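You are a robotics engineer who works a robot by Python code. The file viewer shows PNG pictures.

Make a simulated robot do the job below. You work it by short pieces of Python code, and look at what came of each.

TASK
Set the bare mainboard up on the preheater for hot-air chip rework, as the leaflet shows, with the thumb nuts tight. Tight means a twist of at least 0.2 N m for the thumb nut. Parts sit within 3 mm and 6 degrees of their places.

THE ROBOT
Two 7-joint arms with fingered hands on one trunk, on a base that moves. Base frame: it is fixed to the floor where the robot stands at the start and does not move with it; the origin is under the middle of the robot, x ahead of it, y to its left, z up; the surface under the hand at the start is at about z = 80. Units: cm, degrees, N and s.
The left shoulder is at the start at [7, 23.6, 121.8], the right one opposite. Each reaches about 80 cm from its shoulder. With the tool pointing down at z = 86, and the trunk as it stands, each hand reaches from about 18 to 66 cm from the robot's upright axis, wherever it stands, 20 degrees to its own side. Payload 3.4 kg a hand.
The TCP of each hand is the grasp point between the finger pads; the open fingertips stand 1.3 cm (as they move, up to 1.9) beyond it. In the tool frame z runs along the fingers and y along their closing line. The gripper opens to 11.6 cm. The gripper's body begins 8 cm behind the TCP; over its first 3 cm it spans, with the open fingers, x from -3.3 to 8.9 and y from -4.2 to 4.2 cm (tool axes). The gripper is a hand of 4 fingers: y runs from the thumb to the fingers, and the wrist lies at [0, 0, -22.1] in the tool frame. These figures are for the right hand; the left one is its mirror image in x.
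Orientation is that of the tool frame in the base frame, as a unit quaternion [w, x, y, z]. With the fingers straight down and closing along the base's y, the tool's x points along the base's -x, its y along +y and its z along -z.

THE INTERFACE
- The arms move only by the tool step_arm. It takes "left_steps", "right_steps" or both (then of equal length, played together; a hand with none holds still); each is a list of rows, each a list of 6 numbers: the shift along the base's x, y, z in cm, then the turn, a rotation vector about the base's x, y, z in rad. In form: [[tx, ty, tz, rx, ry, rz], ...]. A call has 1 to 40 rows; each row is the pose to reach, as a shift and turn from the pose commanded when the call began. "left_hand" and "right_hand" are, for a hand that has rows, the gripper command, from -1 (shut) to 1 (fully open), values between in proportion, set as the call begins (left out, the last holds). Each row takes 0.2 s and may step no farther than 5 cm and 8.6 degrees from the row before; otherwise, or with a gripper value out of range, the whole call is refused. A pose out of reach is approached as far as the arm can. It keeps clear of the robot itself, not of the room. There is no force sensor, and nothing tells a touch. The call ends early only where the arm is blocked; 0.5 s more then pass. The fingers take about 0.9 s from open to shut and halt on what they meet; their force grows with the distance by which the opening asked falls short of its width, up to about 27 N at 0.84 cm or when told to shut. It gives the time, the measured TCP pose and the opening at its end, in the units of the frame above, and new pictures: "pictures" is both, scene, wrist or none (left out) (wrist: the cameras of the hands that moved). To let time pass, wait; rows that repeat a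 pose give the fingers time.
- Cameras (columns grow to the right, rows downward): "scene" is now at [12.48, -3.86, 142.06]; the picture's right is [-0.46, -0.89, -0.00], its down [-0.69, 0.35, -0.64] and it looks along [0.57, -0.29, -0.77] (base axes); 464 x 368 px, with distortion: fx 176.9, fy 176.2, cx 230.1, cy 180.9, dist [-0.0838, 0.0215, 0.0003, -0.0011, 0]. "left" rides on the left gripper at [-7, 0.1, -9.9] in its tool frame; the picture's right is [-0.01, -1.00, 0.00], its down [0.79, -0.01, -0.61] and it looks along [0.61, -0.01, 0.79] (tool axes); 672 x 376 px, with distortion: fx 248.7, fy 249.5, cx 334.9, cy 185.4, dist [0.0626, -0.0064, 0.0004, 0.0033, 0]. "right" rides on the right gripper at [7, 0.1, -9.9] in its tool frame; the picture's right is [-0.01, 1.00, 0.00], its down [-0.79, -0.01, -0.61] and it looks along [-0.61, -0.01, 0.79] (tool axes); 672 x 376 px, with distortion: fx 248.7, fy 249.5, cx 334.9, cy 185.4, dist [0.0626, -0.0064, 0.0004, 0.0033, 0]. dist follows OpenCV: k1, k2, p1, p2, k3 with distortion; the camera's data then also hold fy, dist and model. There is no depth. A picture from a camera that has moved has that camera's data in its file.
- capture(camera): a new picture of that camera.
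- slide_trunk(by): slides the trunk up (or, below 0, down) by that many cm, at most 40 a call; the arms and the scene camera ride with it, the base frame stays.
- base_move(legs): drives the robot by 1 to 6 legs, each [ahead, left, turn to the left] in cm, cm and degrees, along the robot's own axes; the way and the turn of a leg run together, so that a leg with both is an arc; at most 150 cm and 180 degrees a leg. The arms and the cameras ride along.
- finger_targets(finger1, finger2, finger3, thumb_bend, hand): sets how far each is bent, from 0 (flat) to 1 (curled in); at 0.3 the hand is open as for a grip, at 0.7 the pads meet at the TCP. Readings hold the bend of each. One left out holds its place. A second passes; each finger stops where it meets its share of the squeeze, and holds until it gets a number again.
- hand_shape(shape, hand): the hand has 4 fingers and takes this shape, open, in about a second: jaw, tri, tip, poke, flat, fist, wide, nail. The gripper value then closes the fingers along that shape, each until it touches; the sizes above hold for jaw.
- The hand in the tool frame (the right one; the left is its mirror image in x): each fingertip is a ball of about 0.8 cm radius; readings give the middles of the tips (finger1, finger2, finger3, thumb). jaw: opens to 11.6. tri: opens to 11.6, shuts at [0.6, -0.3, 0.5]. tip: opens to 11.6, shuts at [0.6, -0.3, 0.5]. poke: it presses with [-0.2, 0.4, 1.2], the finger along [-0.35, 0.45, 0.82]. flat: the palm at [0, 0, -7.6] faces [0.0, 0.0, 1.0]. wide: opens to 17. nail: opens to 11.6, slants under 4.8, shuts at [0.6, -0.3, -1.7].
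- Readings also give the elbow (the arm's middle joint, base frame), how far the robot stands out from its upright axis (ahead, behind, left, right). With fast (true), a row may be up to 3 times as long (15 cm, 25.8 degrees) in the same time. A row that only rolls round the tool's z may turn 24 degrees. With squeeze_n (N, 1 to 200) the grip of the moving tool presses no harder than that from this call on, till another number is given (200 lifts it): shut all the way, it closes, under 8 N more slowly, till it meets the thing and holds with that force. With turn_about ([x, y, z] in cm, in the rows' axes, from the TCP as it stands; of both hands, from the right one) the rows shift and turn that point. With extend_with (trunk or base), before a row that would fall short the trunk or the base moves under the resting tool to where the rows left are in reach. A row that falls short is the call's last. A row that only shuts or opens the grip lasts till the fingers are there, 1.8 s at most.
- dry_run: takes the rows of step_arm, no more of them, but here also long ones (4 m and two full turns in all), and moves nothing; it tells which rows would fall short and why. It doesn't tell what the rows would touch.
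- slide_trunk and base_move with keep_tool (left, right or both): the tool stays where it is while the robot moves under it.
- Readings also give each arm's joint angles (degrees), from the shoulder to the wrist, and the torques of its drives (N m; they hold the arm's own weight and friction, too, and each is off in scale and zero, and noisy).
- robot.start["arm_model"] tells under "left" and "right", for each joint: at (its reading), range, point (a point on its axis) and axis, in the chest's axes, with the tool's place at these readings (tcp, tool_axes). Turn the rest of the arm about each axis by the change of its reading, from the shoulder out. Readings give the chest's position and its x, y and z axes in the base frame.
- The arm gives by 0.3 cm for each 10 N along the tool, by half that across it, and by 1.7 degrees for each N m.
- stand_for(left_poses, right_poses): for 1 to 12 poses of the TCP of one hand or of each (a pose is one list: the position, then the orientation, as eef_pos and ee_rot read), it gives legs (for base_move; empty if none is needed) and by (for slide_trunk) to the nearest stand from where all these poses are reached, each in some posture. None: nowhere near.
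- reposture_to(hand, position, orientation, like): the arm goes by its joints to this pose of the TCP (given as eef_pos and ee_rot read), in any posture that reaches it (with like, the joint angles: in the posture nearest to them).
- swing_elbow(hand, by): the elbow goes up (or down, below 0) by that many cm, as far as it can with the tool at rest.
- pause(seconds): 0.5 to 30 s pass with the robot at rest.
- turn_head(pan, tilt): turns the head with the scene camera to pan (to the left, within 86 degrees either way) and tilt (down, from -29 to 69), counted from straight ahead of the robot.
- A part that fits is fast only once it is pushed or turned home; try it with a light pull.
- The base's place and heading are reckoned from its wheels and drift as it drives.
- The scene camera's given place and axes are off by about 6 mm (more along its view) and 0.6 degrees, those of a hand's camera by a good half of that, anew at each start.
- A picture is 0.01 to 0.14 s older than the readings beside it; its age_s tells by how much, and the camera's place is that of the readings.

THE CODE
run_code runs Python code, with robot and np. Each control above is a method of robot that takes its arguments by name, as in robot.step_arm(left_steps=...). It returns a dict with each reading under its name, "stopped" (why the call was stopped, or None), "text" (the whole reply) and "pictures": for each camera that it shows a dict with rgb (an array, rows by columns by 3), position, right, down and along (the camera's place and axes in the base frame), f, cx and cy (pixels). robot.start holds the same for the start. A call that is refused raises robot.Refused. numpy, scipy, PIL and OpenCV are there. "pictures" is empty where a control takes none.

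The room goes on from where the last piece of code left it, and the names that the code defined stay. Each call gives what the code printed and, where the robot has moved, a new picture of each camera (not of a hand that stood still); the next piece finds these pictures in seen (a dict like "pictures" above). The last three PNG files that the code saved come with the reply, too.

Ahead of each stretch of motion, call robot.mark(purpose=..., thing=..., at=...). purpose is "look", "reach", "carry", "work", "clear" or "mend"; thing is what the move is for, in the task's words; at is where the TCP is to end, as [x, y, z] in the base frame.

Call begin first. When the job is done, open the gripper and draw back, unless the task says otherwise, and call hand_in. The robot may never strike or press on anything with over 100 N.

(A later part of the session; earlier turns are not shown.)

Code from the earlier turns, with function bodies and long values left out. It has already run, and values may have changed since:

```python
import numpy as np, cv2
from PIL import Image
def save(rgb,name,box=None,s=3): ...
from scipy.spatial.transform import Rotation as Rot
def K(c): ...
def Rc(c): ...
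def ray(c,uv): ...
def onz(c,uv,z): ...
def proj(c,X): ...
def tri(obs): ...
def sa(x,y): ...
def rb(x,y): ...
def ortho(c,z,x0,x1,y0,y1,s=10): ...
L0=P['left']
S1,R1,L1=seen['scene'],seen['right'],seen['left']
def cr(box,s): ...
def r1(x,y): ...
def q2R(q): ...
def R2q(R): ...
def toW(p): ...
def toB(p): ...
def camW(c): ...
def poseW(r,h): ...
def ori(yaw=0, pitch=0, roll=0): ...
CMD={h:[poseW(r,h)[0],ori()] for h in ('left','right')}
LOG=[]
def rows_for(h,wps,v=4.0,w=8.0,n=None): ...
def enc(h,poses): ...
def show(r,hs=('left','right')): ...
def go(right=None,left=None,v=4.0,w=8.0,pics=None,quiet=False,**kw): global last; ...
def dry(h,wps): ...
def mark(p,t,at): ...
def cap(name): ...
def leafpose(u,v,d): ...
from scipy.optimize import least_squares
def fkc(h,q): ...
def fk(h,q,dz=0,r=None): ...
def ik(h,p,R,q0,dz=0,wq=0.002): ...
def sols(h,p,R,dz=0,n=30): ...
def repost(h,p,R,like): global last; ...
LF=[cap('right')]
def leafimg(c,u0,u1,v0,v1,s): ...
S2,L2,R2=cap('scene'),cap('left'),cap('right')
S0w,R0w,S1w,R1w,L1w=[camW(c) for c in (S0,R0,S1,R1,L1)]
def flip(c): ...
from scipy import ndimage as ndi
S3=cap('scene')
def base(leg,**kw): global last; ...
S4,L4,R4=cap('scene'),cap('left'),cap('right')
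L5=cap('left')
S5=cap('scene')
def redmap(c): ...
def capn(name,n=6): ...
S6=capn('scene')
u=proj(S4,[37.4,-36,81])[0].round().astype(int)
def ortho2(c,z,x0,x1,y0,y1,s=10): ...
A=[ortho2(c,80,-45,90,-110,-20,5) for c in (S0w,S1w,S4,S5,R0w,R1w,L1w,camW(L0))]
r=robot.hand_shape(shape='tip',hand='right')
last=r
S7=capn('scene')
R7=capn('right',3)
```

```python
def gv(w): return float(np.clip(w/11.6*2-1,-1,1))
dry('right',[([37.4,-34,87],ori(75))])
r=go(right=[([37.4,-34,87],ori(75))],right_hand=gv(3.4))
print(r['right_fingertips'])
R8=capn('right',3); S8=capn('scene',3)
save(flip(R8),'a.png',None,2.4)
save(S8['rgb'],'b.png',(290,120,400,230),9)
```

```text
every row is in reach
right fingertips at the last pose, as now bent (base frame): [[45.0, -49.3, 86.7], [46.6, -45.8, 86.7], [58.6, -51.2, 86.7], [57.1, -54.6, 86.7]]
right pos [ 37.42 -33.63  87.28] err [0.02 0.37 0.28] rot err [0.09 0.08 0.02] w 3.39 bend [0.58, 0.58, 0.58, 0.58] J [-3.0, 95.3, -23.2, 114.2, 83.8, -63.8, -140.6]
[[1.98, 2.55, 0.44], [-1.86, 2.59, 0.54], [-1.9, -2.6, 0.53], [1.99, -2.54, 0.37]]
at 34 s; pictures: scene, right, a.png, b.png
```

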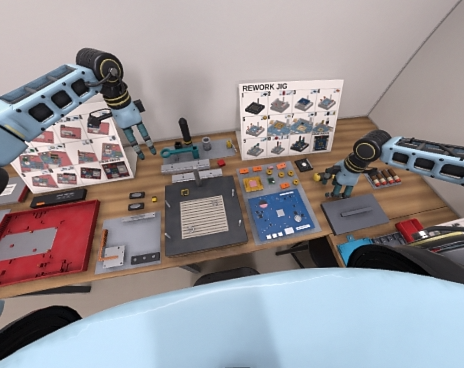

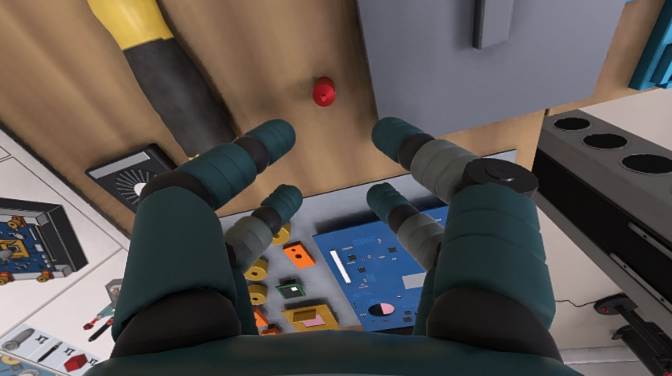

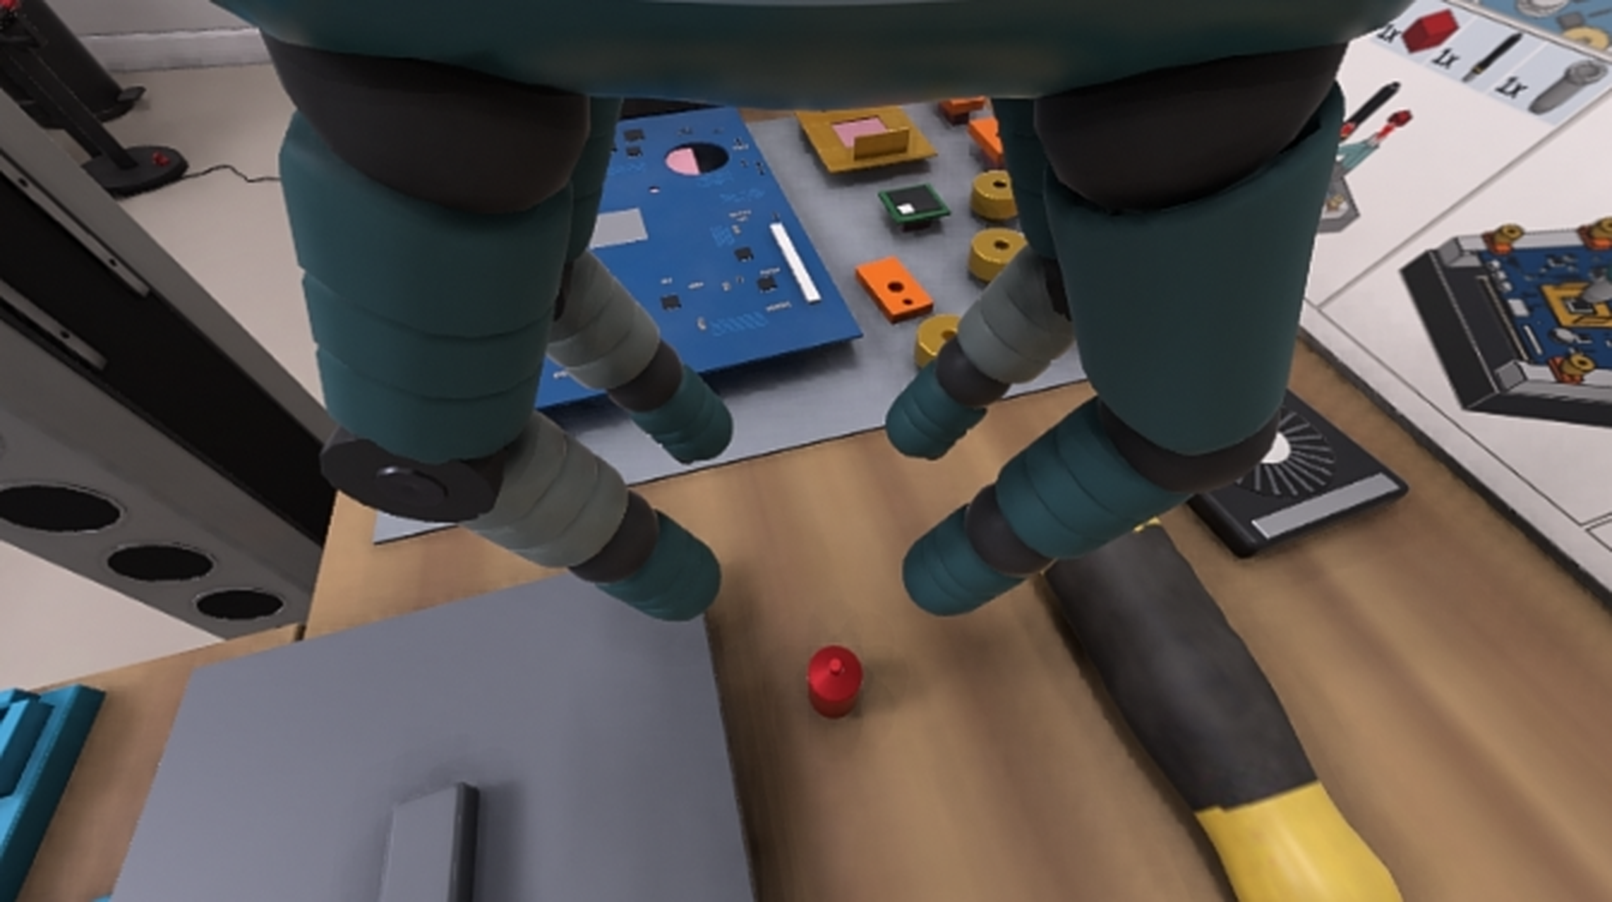

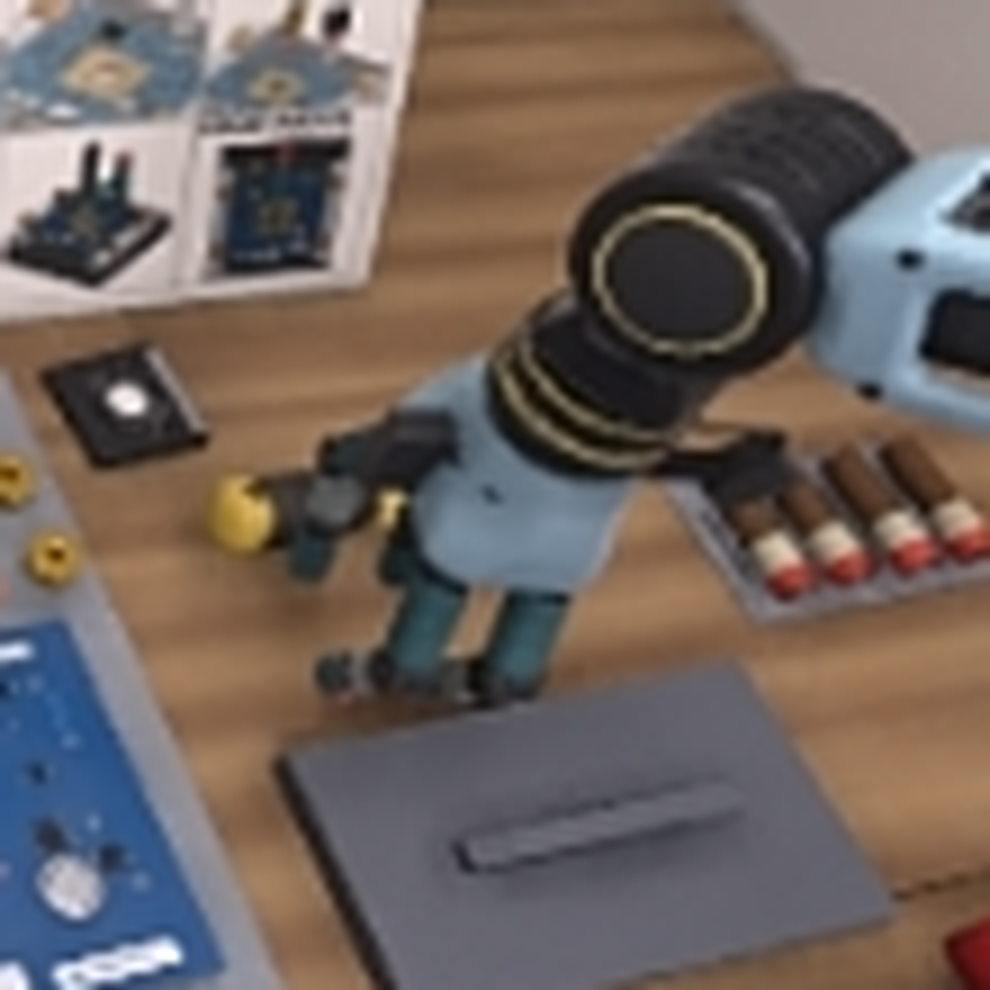

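```python
def camtool(h):
    s=1 if h=='right' else -1
    return np.array([7*s,0.1,-9.9])
# rotation of the camera in the tool frame, averaged over readings
RCT={}
for h,lst in (('right',[(R1,LOG[0][0])][:0]),): pass
def rawrel(c,r,h):
    p,R=poseW(r,h); return R.inv().apply(c['position']-p), R.inv()*Rot.from_matrix(Rc(c))
a=[rawrel(R0w,robot.start,'right'),rawrel(LF[0],LOG[0][0],'right'),rawrel(LF[1],LOG[1][0],'right'),rawrel(LF[2],LOG[2][0],'right'),rawrel(R8,last,'right')]
for p,R in a: print(p,R.as_euler('xyz',degrees=True))
b=[rawrel(camW(L0),robot.start,'left'),rawrel(L2,LOG[2][0],'left'),rawrel(L5,last,'left')]
for p,R in b: print(p,R.as_euler('xyz',degrees=True))
print([cap('right')['position'] for i in range(3)])
RCT={'right':Rot.concatenate([x[1] for x in a]).mean(),'left':Rot.concatenate([x[1] for x in b]).mean()}
def tcp(c,h):
    R=Rot.from_matrix(Rc(c))*RCT[h].inv(); return c['position']-R.apply(camtool(h)),R
for c,l in ((LF[0],LOG[0]),(LF[1],LOG[1]),(LF[2],LOG[2]),(R8,LOG[-1])):
    p,R=tcp(c,'right'); print(p-l[1]['right'][0],np.degrees((R*l[1]['right'][1].inv()).as_rotvec()))
def tcam(h):
    M=RCT[h].as_matrix(); d=dict(R8); d.update(position=camtool(h),right=M[:,0],down=M[:,1],along=M[:,2]); return d
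def fl(s,box=(0,0)): return lambda x,y:(671-(box[0]+x/s-.5),375-(box[1]+y/s-.5))
def onx(c,uv,x):
    d=ray(c,uv); o=np.array(c['position']); return o+d*((x-o[0])/d[:,0])[:,None]
f=fl(2.4); TC=tcam('right')
print('PIP',onx(TC,f(410,485),3.1),'DIP',onx(TC,f(620,548),1.9),'tip',onx(TC,f(675,572),1.9),onx(TC,f(948,570),1.9),'DIP2',onx(TC,f(1005,530),1.9),'PIP2',onx(TC,f(1185,440),1.9),'MCP',onx(TC,f(440,110),1.9))
print(proj(TC,last['right_fingertips']))
```

```text
[ 6.83  0.2  -9.74] [-37.42   0.    90.61]
[ 7.    0.07 -9.82] [-37.43   0.13  90.35]
[ 7.07  0.   -9.77] [-37.28  -0.14  90.57]
[ 6.97  0.04 -9.95] [-37.22   0.08  90.33]
[ 7.    0.07 -9.8 ] [-37.38  -0.    90.45]
[-7.11  0.01 -9.83] [-37.55   0.16 -90.54]
[-6.95  0.04 -9.65] [-37.35   0.06 -90.56]
[-6.98  0.06 -9.78] [-37.43  -0.05 -90.36]
[array([ 35.55, -40.39,  97.07]), array([ 35.55, -40.39,  97.07]), array([ 35.55, -40.39,  97.07])]
[0.   0.05 0.01] [ 0.06 -0.02  0.04]
[ 0.1  -0.13  0.17] [-0.11 -0.09 -0.05]
[-0.07 -0.24  0.  ] [-0.19 -0.04 -0.01]
[0.05 0.37 0.18] [0.11 0.05 0.03]
PIP [[ 3.1   4.46 -4.31]] DIP [[ 1.9   3.31 -0.64]] tip [[1.9  2.53 0.3 ]] [[ 1.9  -2.57  0.32]] DIP2 [[ 1.9  -3.25 -1.15]] PIP2 [[ 1.9  -5.03 -3.52]] MCP [[ 1.9   2.91 -7.68]]
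[[390.33 134.11]
 [381.68 198.12]
 [287.13 199.36]
 [277.04 135.6 ]]
at 34 s; pictures: none, as the robot has not moved
```

```python
def camtool(h): return np.array([7*(1 if h=='right' else -1),0.07,-9.82])
def zoom(c,cen,half,s,name=None,fl_=False,marks=None):
    x0,y0=int(round(cen[0]-half[0])),int(round(cen[1]-half[1])); w,h=2*half[0],2*half[1]
    im=Image.fromarray(c['rgb']).crop((x0,y0,x0+w,y0+h)).resize((w*s,h*s),Image.BICUBIC); a=np.array(im)
    st=10 if max(w,h)<=130 else 20
    for x in range((x0//st+1)*st,x0+w,st):
        X=int((x-x0+.5)*s); cv2.line(a,(X,0),(X,8),(255,255,0),1); cv2.line(a,(X,h*s-8),(X,h*s),(255,255,0),1); cv2.putText(a,str(x),(X-12,20),0,.4,(255,255,0),1)
    for y in range((y0//st+1)*st,y0+h,st):
        Y=int((y-y0+.5)*s); cv2.line(a,(0,Y),(8,Y),(255,255,0),1); cv2.line(a,(w*s-8,Y),(w*s,Y),(255,255,0),1); cv2.putText(a,str(y),(10,Y+4),0,.4,(255,255,0),1)
    for m in (marks or []):
        pts,col=m[0],m[1]; uv=(np.array(pts).reshape(-1,2)-[x0,y0]+.5)*s
        if len(m)>2 and m[2]=='l': cv2.polylines(a,[np.round(uv*4).astype(np.int32)],False,col,1,cv2.LINE_AA,2)
        else:
            for u in uv: cv2.drawMarker(a,tuple(np.round(u).astype(int).tolist()),col,cv2.MARKER_CROSS,9,1)
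    if name: Image.fromarray(a).save(name); print(name,'origin',x0,y0,'scale',s)
    return a
def circ(cen,rad,n=48):
    t=np.linspace(0,2*np.pi,n+1); return np.array(cen,float)+rad*np.c_[np.cos(t),np.sin(t),0*t]
def hcat(L,name):
    H=max(a.shape[0] for a in L); Image.fromarray(np.concatenate([np.pad(a,((0,H-a.shape[0]),(0,4),(0,0))) for a in L],1)).save(name)
def redmask(c):
    a=c['rgb'].astype(float)+4; return np.log(a[...,0]/a[...,1])
def outline(val,thr,seed,half=30,up=4):
    x0,y0=int(seed[0])-half,int(seed[1])-half; x0=max(x0,0); y0=max(y0,0)
    v=cv2.resize(val[y0:y0+2*half,x0:x0+2*half].astype(np.float32),None,fx=up,fy=up,interpolation=cv2.INTER_CUBIC)
    m=(v>thr).astype(np.uint8); lab,k=ndi.label(m); 
    sy,sx=int((seed[1]-y0+.5)*up),int((seed[0]-x0+.5)*up)
    i=lab[sy,sx]
    if i==0:
        d,ind=ndi.distance_transform_edt(lab==0,return_indices=True); i=lab[ind[0][sy,sx],ind[1][sy,sx]]
    cs,_=cv2.findContours((lab==i).astype(np.uint8),cv2.RETR_EXTERNAL,cv2.CHAIN_APPROX_NONE)
    return (max(cs,key=len)[:,0,:]+.5)/up-.5+[x0,y0]
DIRS=np.c_[np.cos(np.linspace(0,2*np.pi,24,endpoint=False)),np.sin(np.linspace(0,2*np.pi,24,endpoint=False))]
def supp(uv): return (uv@DIRS.T).max(0)
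def pinpts(x,y,z0,r,h,h2): return np.r_[circ([x,y,z0],r),circ([x,y,z0+h],r),circ([x,y,z0+h2],0.12)]
obs=[(R7,outline(redmask(R7),0.85,(316,39))),(R8,outline(redmask(R8),0.85,(323,92))),(camW(R1),None)][:2]
def res(p): return np.concatenate([supp(proj(c,pinpts(p[0],p[1],p[2],p[3],p[4],p[4]+.4)))-supp(o) for c,o in obs])
s=least_squares(res,[37.4,-36,80,.6,1.5]); print(s.x,np.abs(s.fun).max())
p=s.x
hcat([zoom(c,o.mean(0),(25,25),12,marks=[(o,(0,255,0),'l'),(proj(c,circ(p[:3],p[3])),(0,255,255),'l'),(proj(c,circ(p[:3]+[0,0,p[4]],p[3])),(0,255,255),'l'),(proj(c,p[:3]+[0,0,p[4]+.4]),(255,255,255))]) for c,o in obs],'a.png')
print('lid',onz(R8,[f(706,615),f(750,880),f(188,668)],81.8))
```

```text
[ 37.46 -35.83  80.22   0.66   1.46] 1.3665858664005555
lid [[ 34.62 -33.5   81.8 ]
 [ 34.61 -39.32  81.8 ]
 [ 22.55 -31.32  81.8 ]]
at 34 s; pictures: a.png
```

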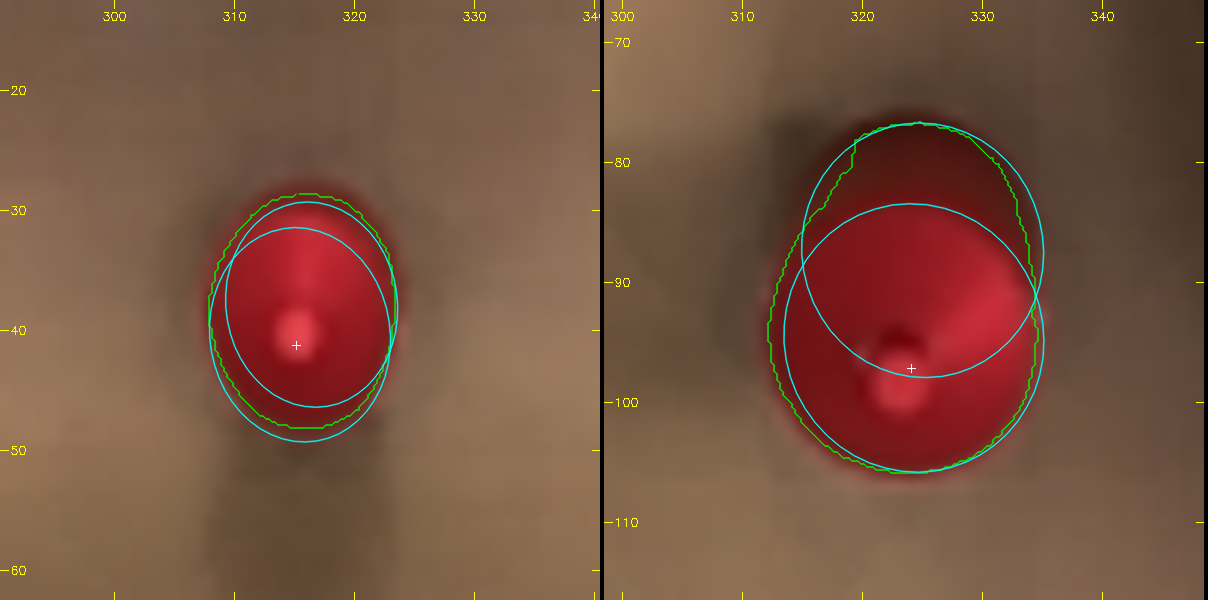

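```python
def est(h,c=None,r=None):
    r=r or last; c=c or cap(h); p1,R1_=tcp(c,h); p2,R2_=poseW(r,h)
    return (p1+p2)/2, Rot.concatenate([R1_,R2_]).mean()
def sync(h):
    p,R=est(h); print('sync',p-CMD[h][0],np.degrees((R*CMD[h][1].inv()).as_rotvec())); CMD[h][0]=p
sync('right')
PINCH={'right':np.array([1.92,0,0.45]),'left':np.array([-1.9,0,0.45])}
def at(h,pt,R,off=None): return np.array(pt,float)-R.apply(PINCH[h] if off is None else off)
R=ori(55)
r=go(right=[(at('right',[37.46,-35.85,83.5],R),R,2),(at('right',[37.46,-35.85,81.25],R),R,1.2)],right_hand=gv(2.7))
print(r['right_fingertips'])
R9=capn('right',3); print(tcp(R9,'right')[0]-CMD['right'][0])
save(flip(R9),'a.png',None,2.4)
tips=np.array(r['right_fingertips'])
def sph(c,cen,rad):
    d=np.array(cen)-c['position']; D=np.linalg.norm(d); d/=D; a=np.cross(d,[0.3,0.5,0.8]); a/=np.linalg.norm(a); b=np.cross(d,a); t=np.linspace(0,2*np.pi,49)[:,None]
    return proj(c,np.array(cen)+rad/np.sqrt(1-(rad/D)**2)*(a*np.cos(t)+b*np.sin(t)))
zoom(R9,(335,160),(90,70),7,'b.png',marks=[(sph(TC,t,0.8),(255,255,0),'l') for t in tips]+[(proj(R9,circ([37.46,-35.85,z],.65)),(0,255,255),'l') for z in (80.15,81.6)]);
```

```text
sync [0.02 0.38 0.27] [0.1  0.06 0.02]
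right pos [ 38.41 -34.42  81.63] err [-0.15 -0.14 -0.07] rot err [ 0.16 -0.04  0.  ] w 2.71 bend [0.61, 0.61, 0.61, 0.6] J [-1.7, 79.3, -23.4, 105.2, 72.0, -69.0, -124.7]
[[1.92, 2.08, 0.54], [-1.87, 2.2, 0.51], [-1.88, -2.14, 0.48], [1.92, -2.13, 0.41]]
[-0.14 -0.07 -0.02]
b.png origin 245 90 scale 7
at 36 s; pictures: scene, right, a.png, b.png
```

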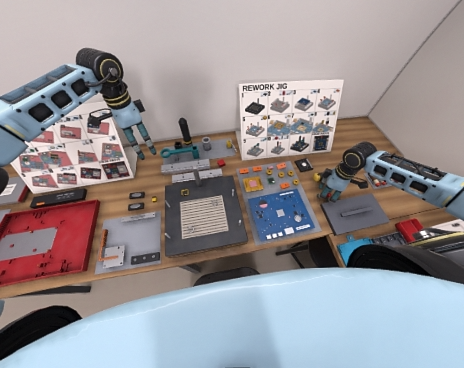

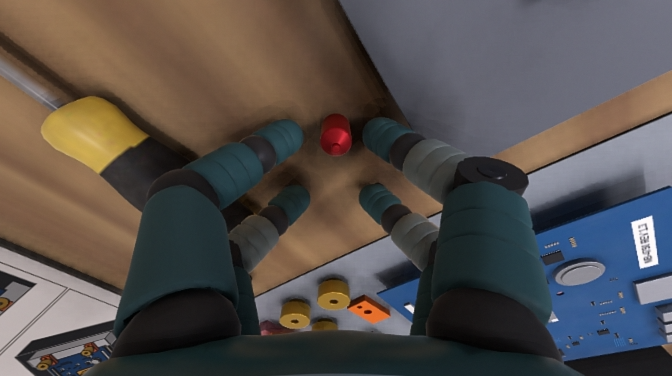

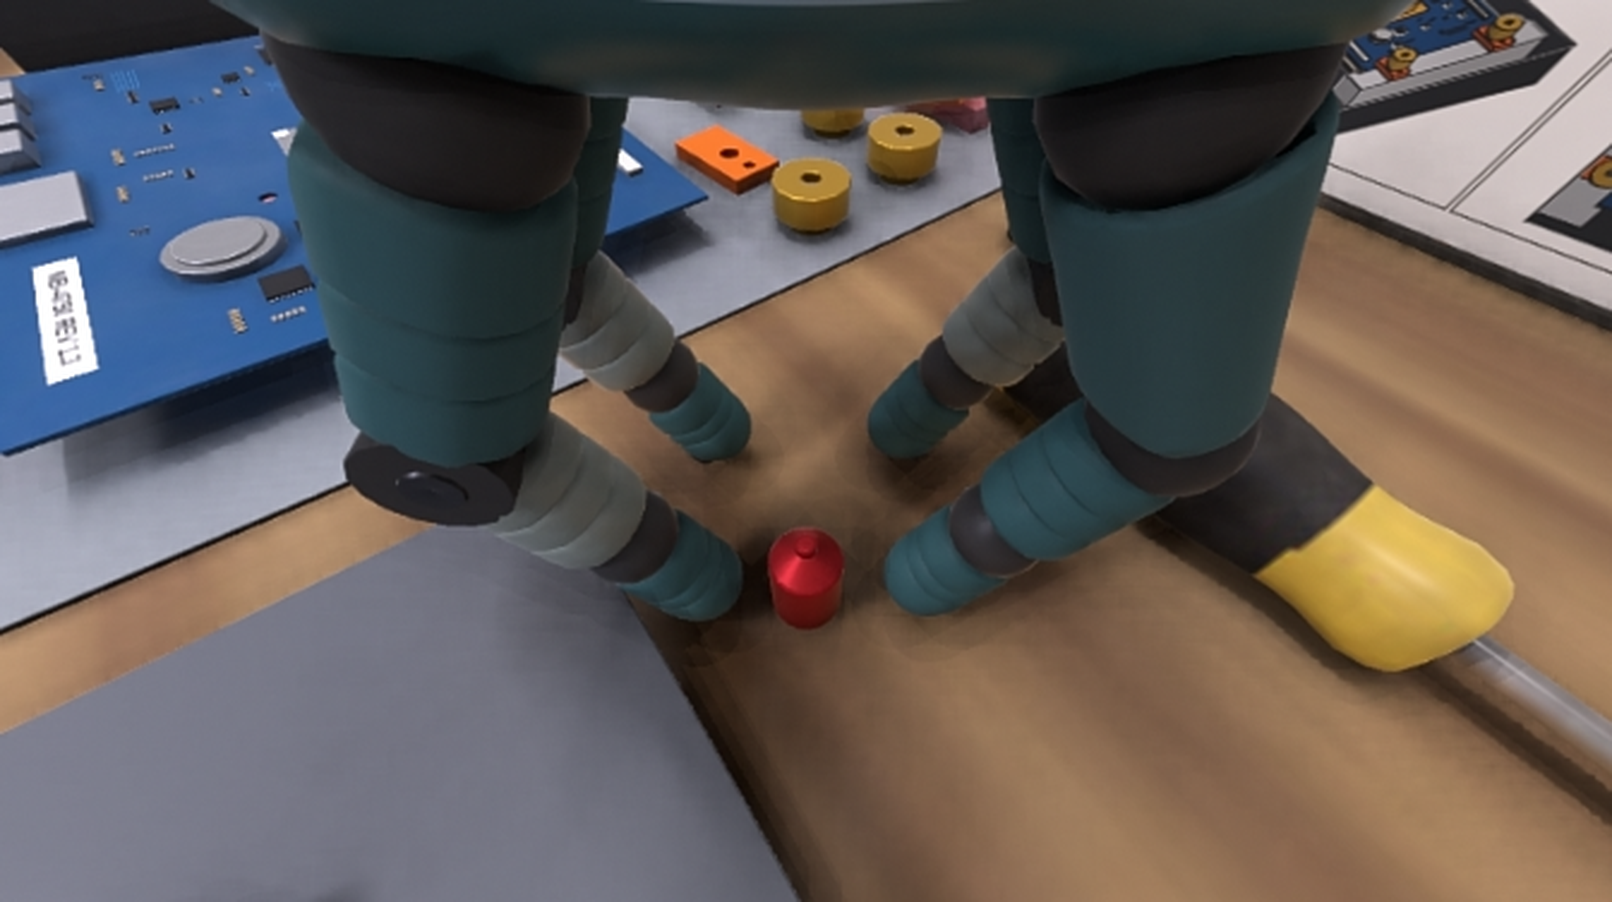

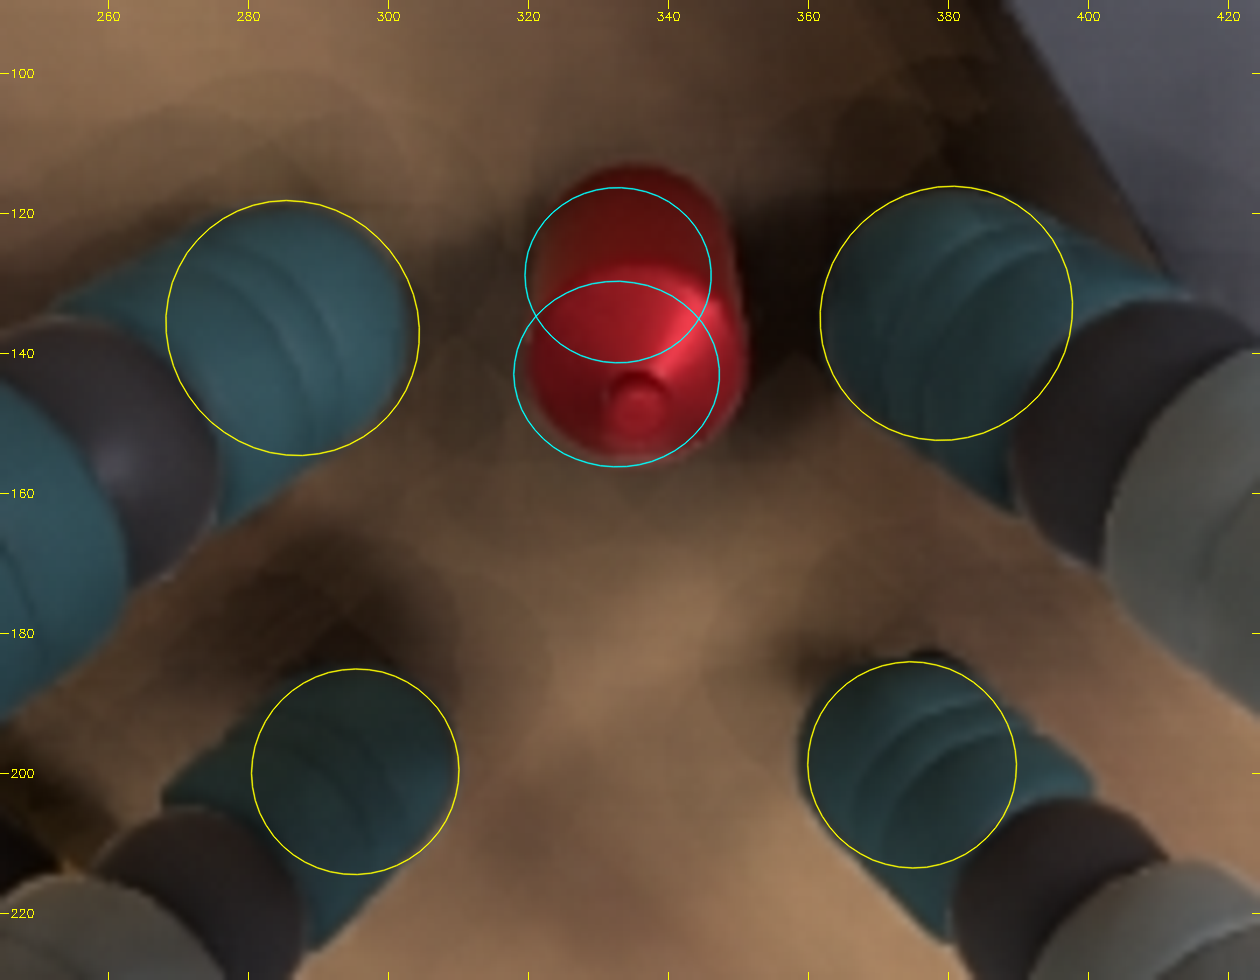

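```python
def grip(h,val,sq=None,n=1):
    kw={h+'_hand':val}
    if sq: kw['squeeze_n']=sq
    r=go(**{h:[(CMD[h][0],CMD[h][1])]*n},**kw); print(r[h+'_fingertips']); return r
r=grip('right',-1,7)
Ra=capn('right',2)
mark('carry','red support pin',[40.7,8.6,86.5])
r=go(right=[(CMD['right'][0]+[0,0,3.0],None,1.5)])
print(r['right_fingertips'])
Rb=capn('right',2)
hcat([zoom(c,(335,160),(70,70),5) for c in (Ra,Rb)],'a.png')
save(flip(Rb),'b.png',(0,0,340,260),4)
```

```text
right pos [ 38.46 -34.42  81.54] err [-0.1  -0.14 -0.16] rot err [ 0.06 -0.1   0.15] w 0.8 bend [0.67, 0.71, 0.71, 0.66] J [-1.7, 79.1, -23.5, 105.0, 71.8, -69.0, -124.8]
[[1.9, 1.28, 0.53], [-1.96, 0.65, 0.34], [-1.93, -0.65, 0.35], [1.83, -1.29, 0.39]]
right pos [ 38.4  -34.37  84.66] err [-0.16 -0.09 -0.04] rot err [ 0.06 -0.1   0.15] w 0.77 bend [0.67, 0.71, 0.71, 0.66] J [-2.7, 85.2, -21.6, 108.6, 76.9, -68.7, -123.5]
[[1.97, 1.22, 0.41], [-1.96, 0.65, 0.34], [-1.93, -0.65, 0.35], [1.83, -1.29, 0.39]]
at 38 s; pictures: scene, right, a.png, b.png
```

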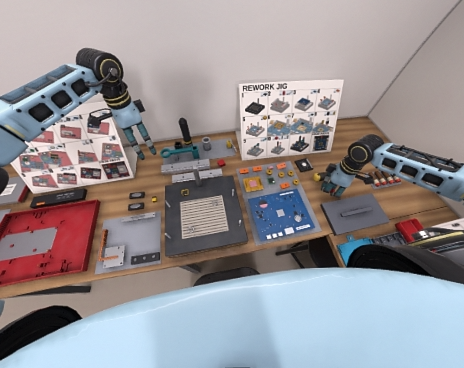

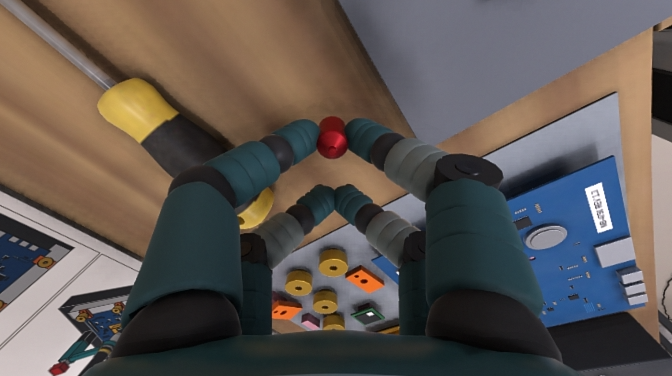

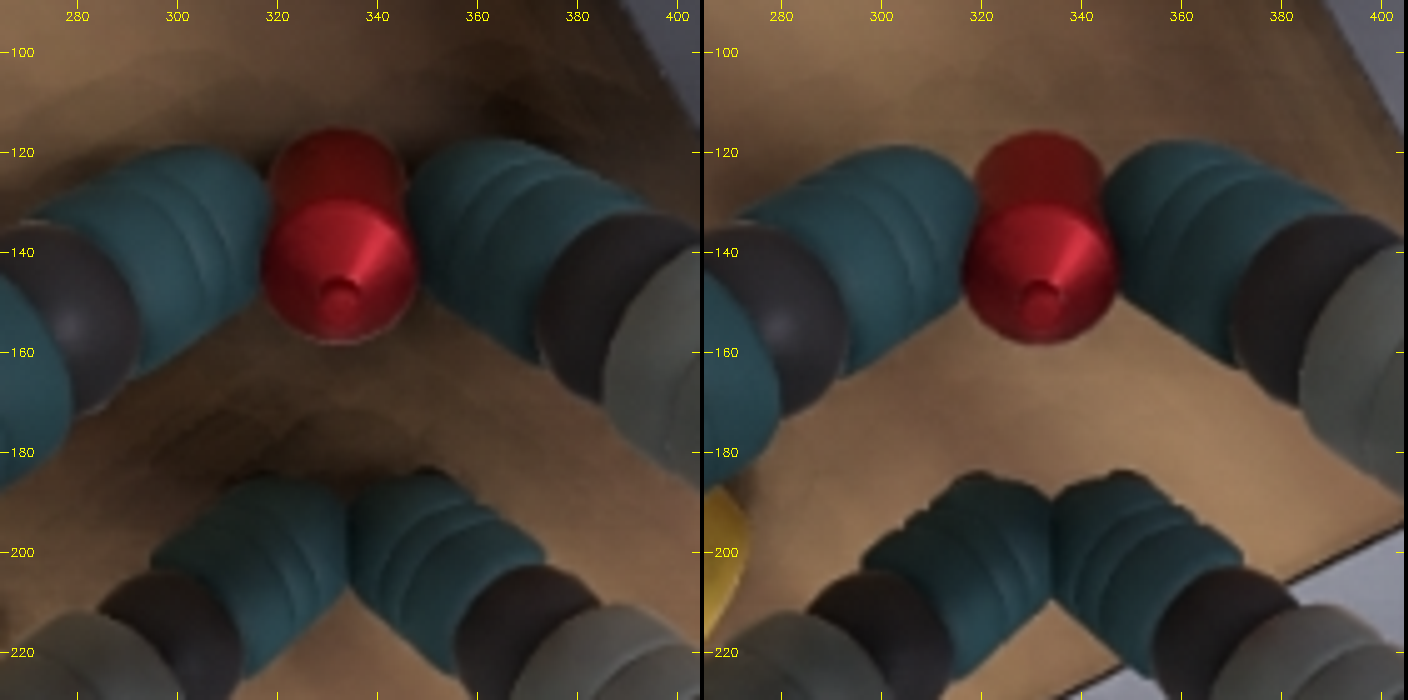

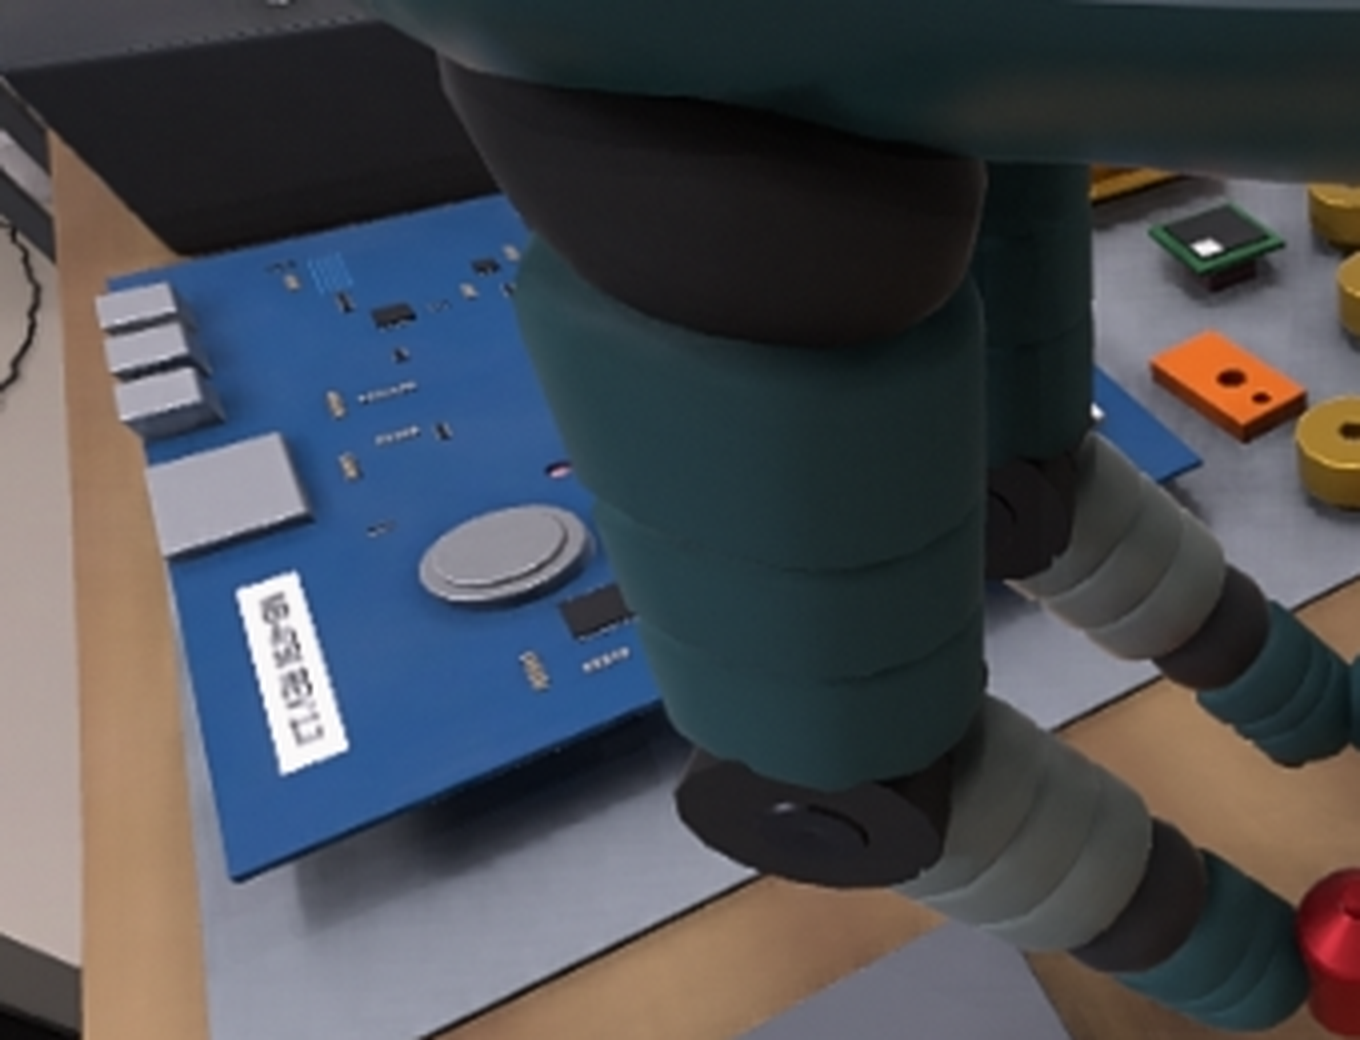

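```python
a0=fl(5,(380,130)); b1=cr((400,0),4); c1=fl(3,(220,40))
print('lid top',tri([(R0w,a0(218,440)),(L1w,b1(497,391)),(R1w,c1(312,835))]))
print('lid bot',tri([(R0w,a0(203,468)),(L1w,b1(478,378))]))
fb=fl(4); f4=fl(4.5,(0,130))
print('board BR',tri([(Rb,fb(1200,460)),(R4,f4(1052,686)),(R8,f(861,336))]))
print('board FR',tri([(Rb,fb(232,876)),(R9,f(2,452))]))
print('mat',tri([(R4,f4(1287,215)),(R1w,r1(917,507))]))
o=outline(redmask(Rb),0.7,(332,140),40)
s=least_squares(lambda p:supp(proj(TC,pinpts(p[0],p[1],p[2],.65,-1.46,-1.86)))-supp(o),[1.9,0,1.5]); print(s.x,np.abs(s.fun).max())
TC=tcam('right')
zoom(Rb,(385,312),(35,30),14,'a.png')
zoom(R8,(290,290),(50,40),10,'b.png');
```

```text
lid top (array([ 34.47, -31.28,  81.15]), [0.1, 0.06, 0.09])
lid bot (array([ 34.47, -31.39,  79.4 ]), [0.07, 0.07])
board BR (array([ 41.97, -24.2 ,  81.87]), [0.01, 0.09, 0.1])
board FR (array([ 25.89, -24.29,  81.26]), [0.01, 0.01])
mat (array([ 57.5 , -26.99,  79.15]), [0.07, 0.07])
[ 1.99 -0.08  0.95] 1.159212633243726
a.png origin 350 282 scale 14
b.png origin 240 250 scale 10
at 38 s; pictures: a.png, b.png
```

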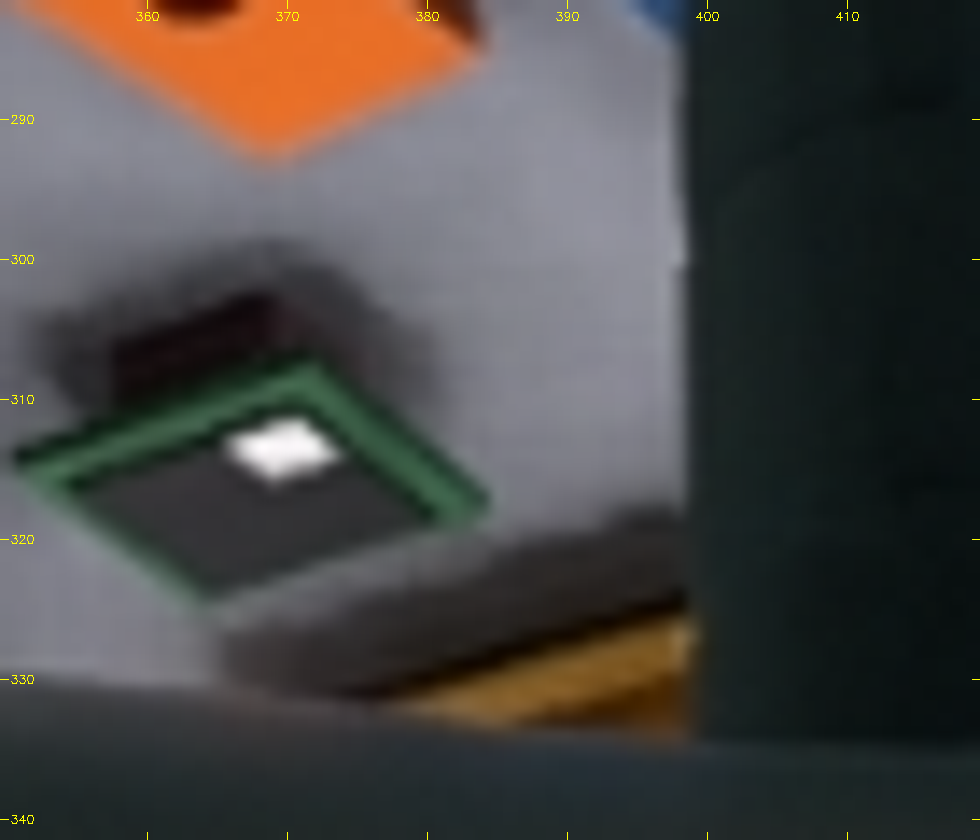

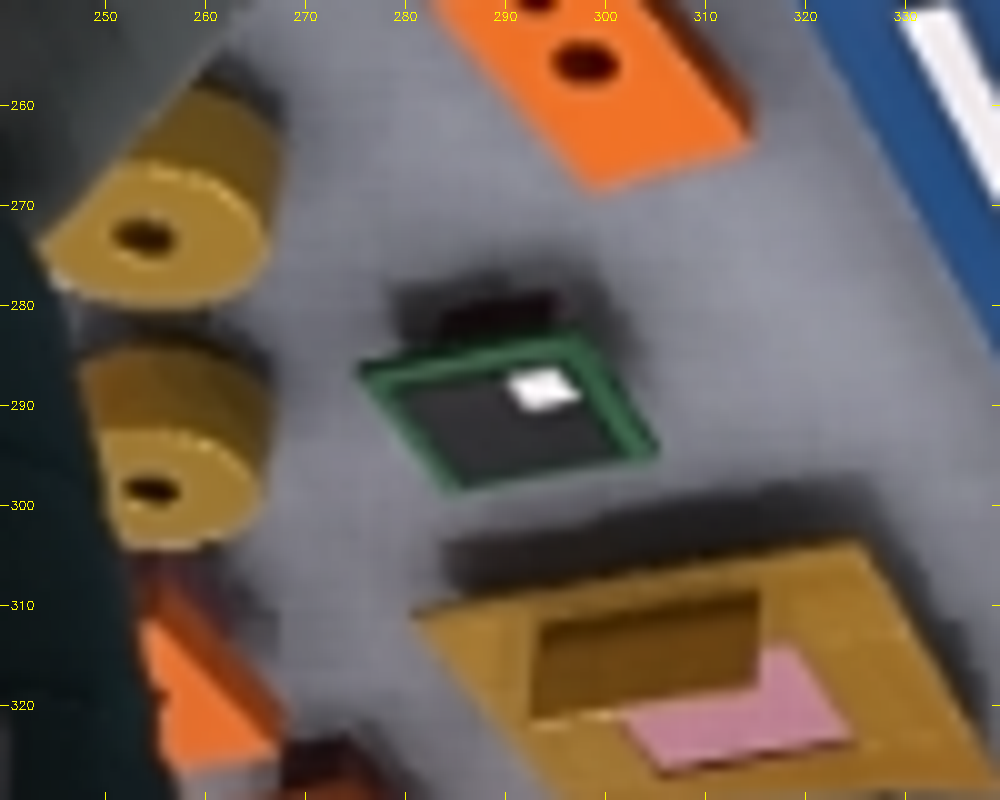

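```python
R=ori(0)
wp=[([38.6,-29,92],ori(45)),([40,-10,94.5],ori(15)),(at('right',[40.7,8.6,93],R),R)]
dry('right',wp)
r=go(right=wp)
Rc1=capn('right',3); S9=capn('scene',3)
save(flip(Rc1),'a.png',None,2.4)
```

```text
every row is in reach
right fingertips at the last pose, as now bent (base frame): [[61.9, -7.9, 92.9], [65.6, -9.1, 92.9], [65.4, -10.2, 92.9], [61.5, -10.3, 92.9]]
right pos [42.45  8.75 93.02] err [-0.17  0.15 -0.43] rot err [-0.12  0.11  0.38] w 0.77 bend [0.67, 0.71, 0.71, 0.66] J [62.9, 16.1, -73.3, 100.1, 65.2, -102.1, -13.0]
at 41 s; pictures: scene, right, a.png
```

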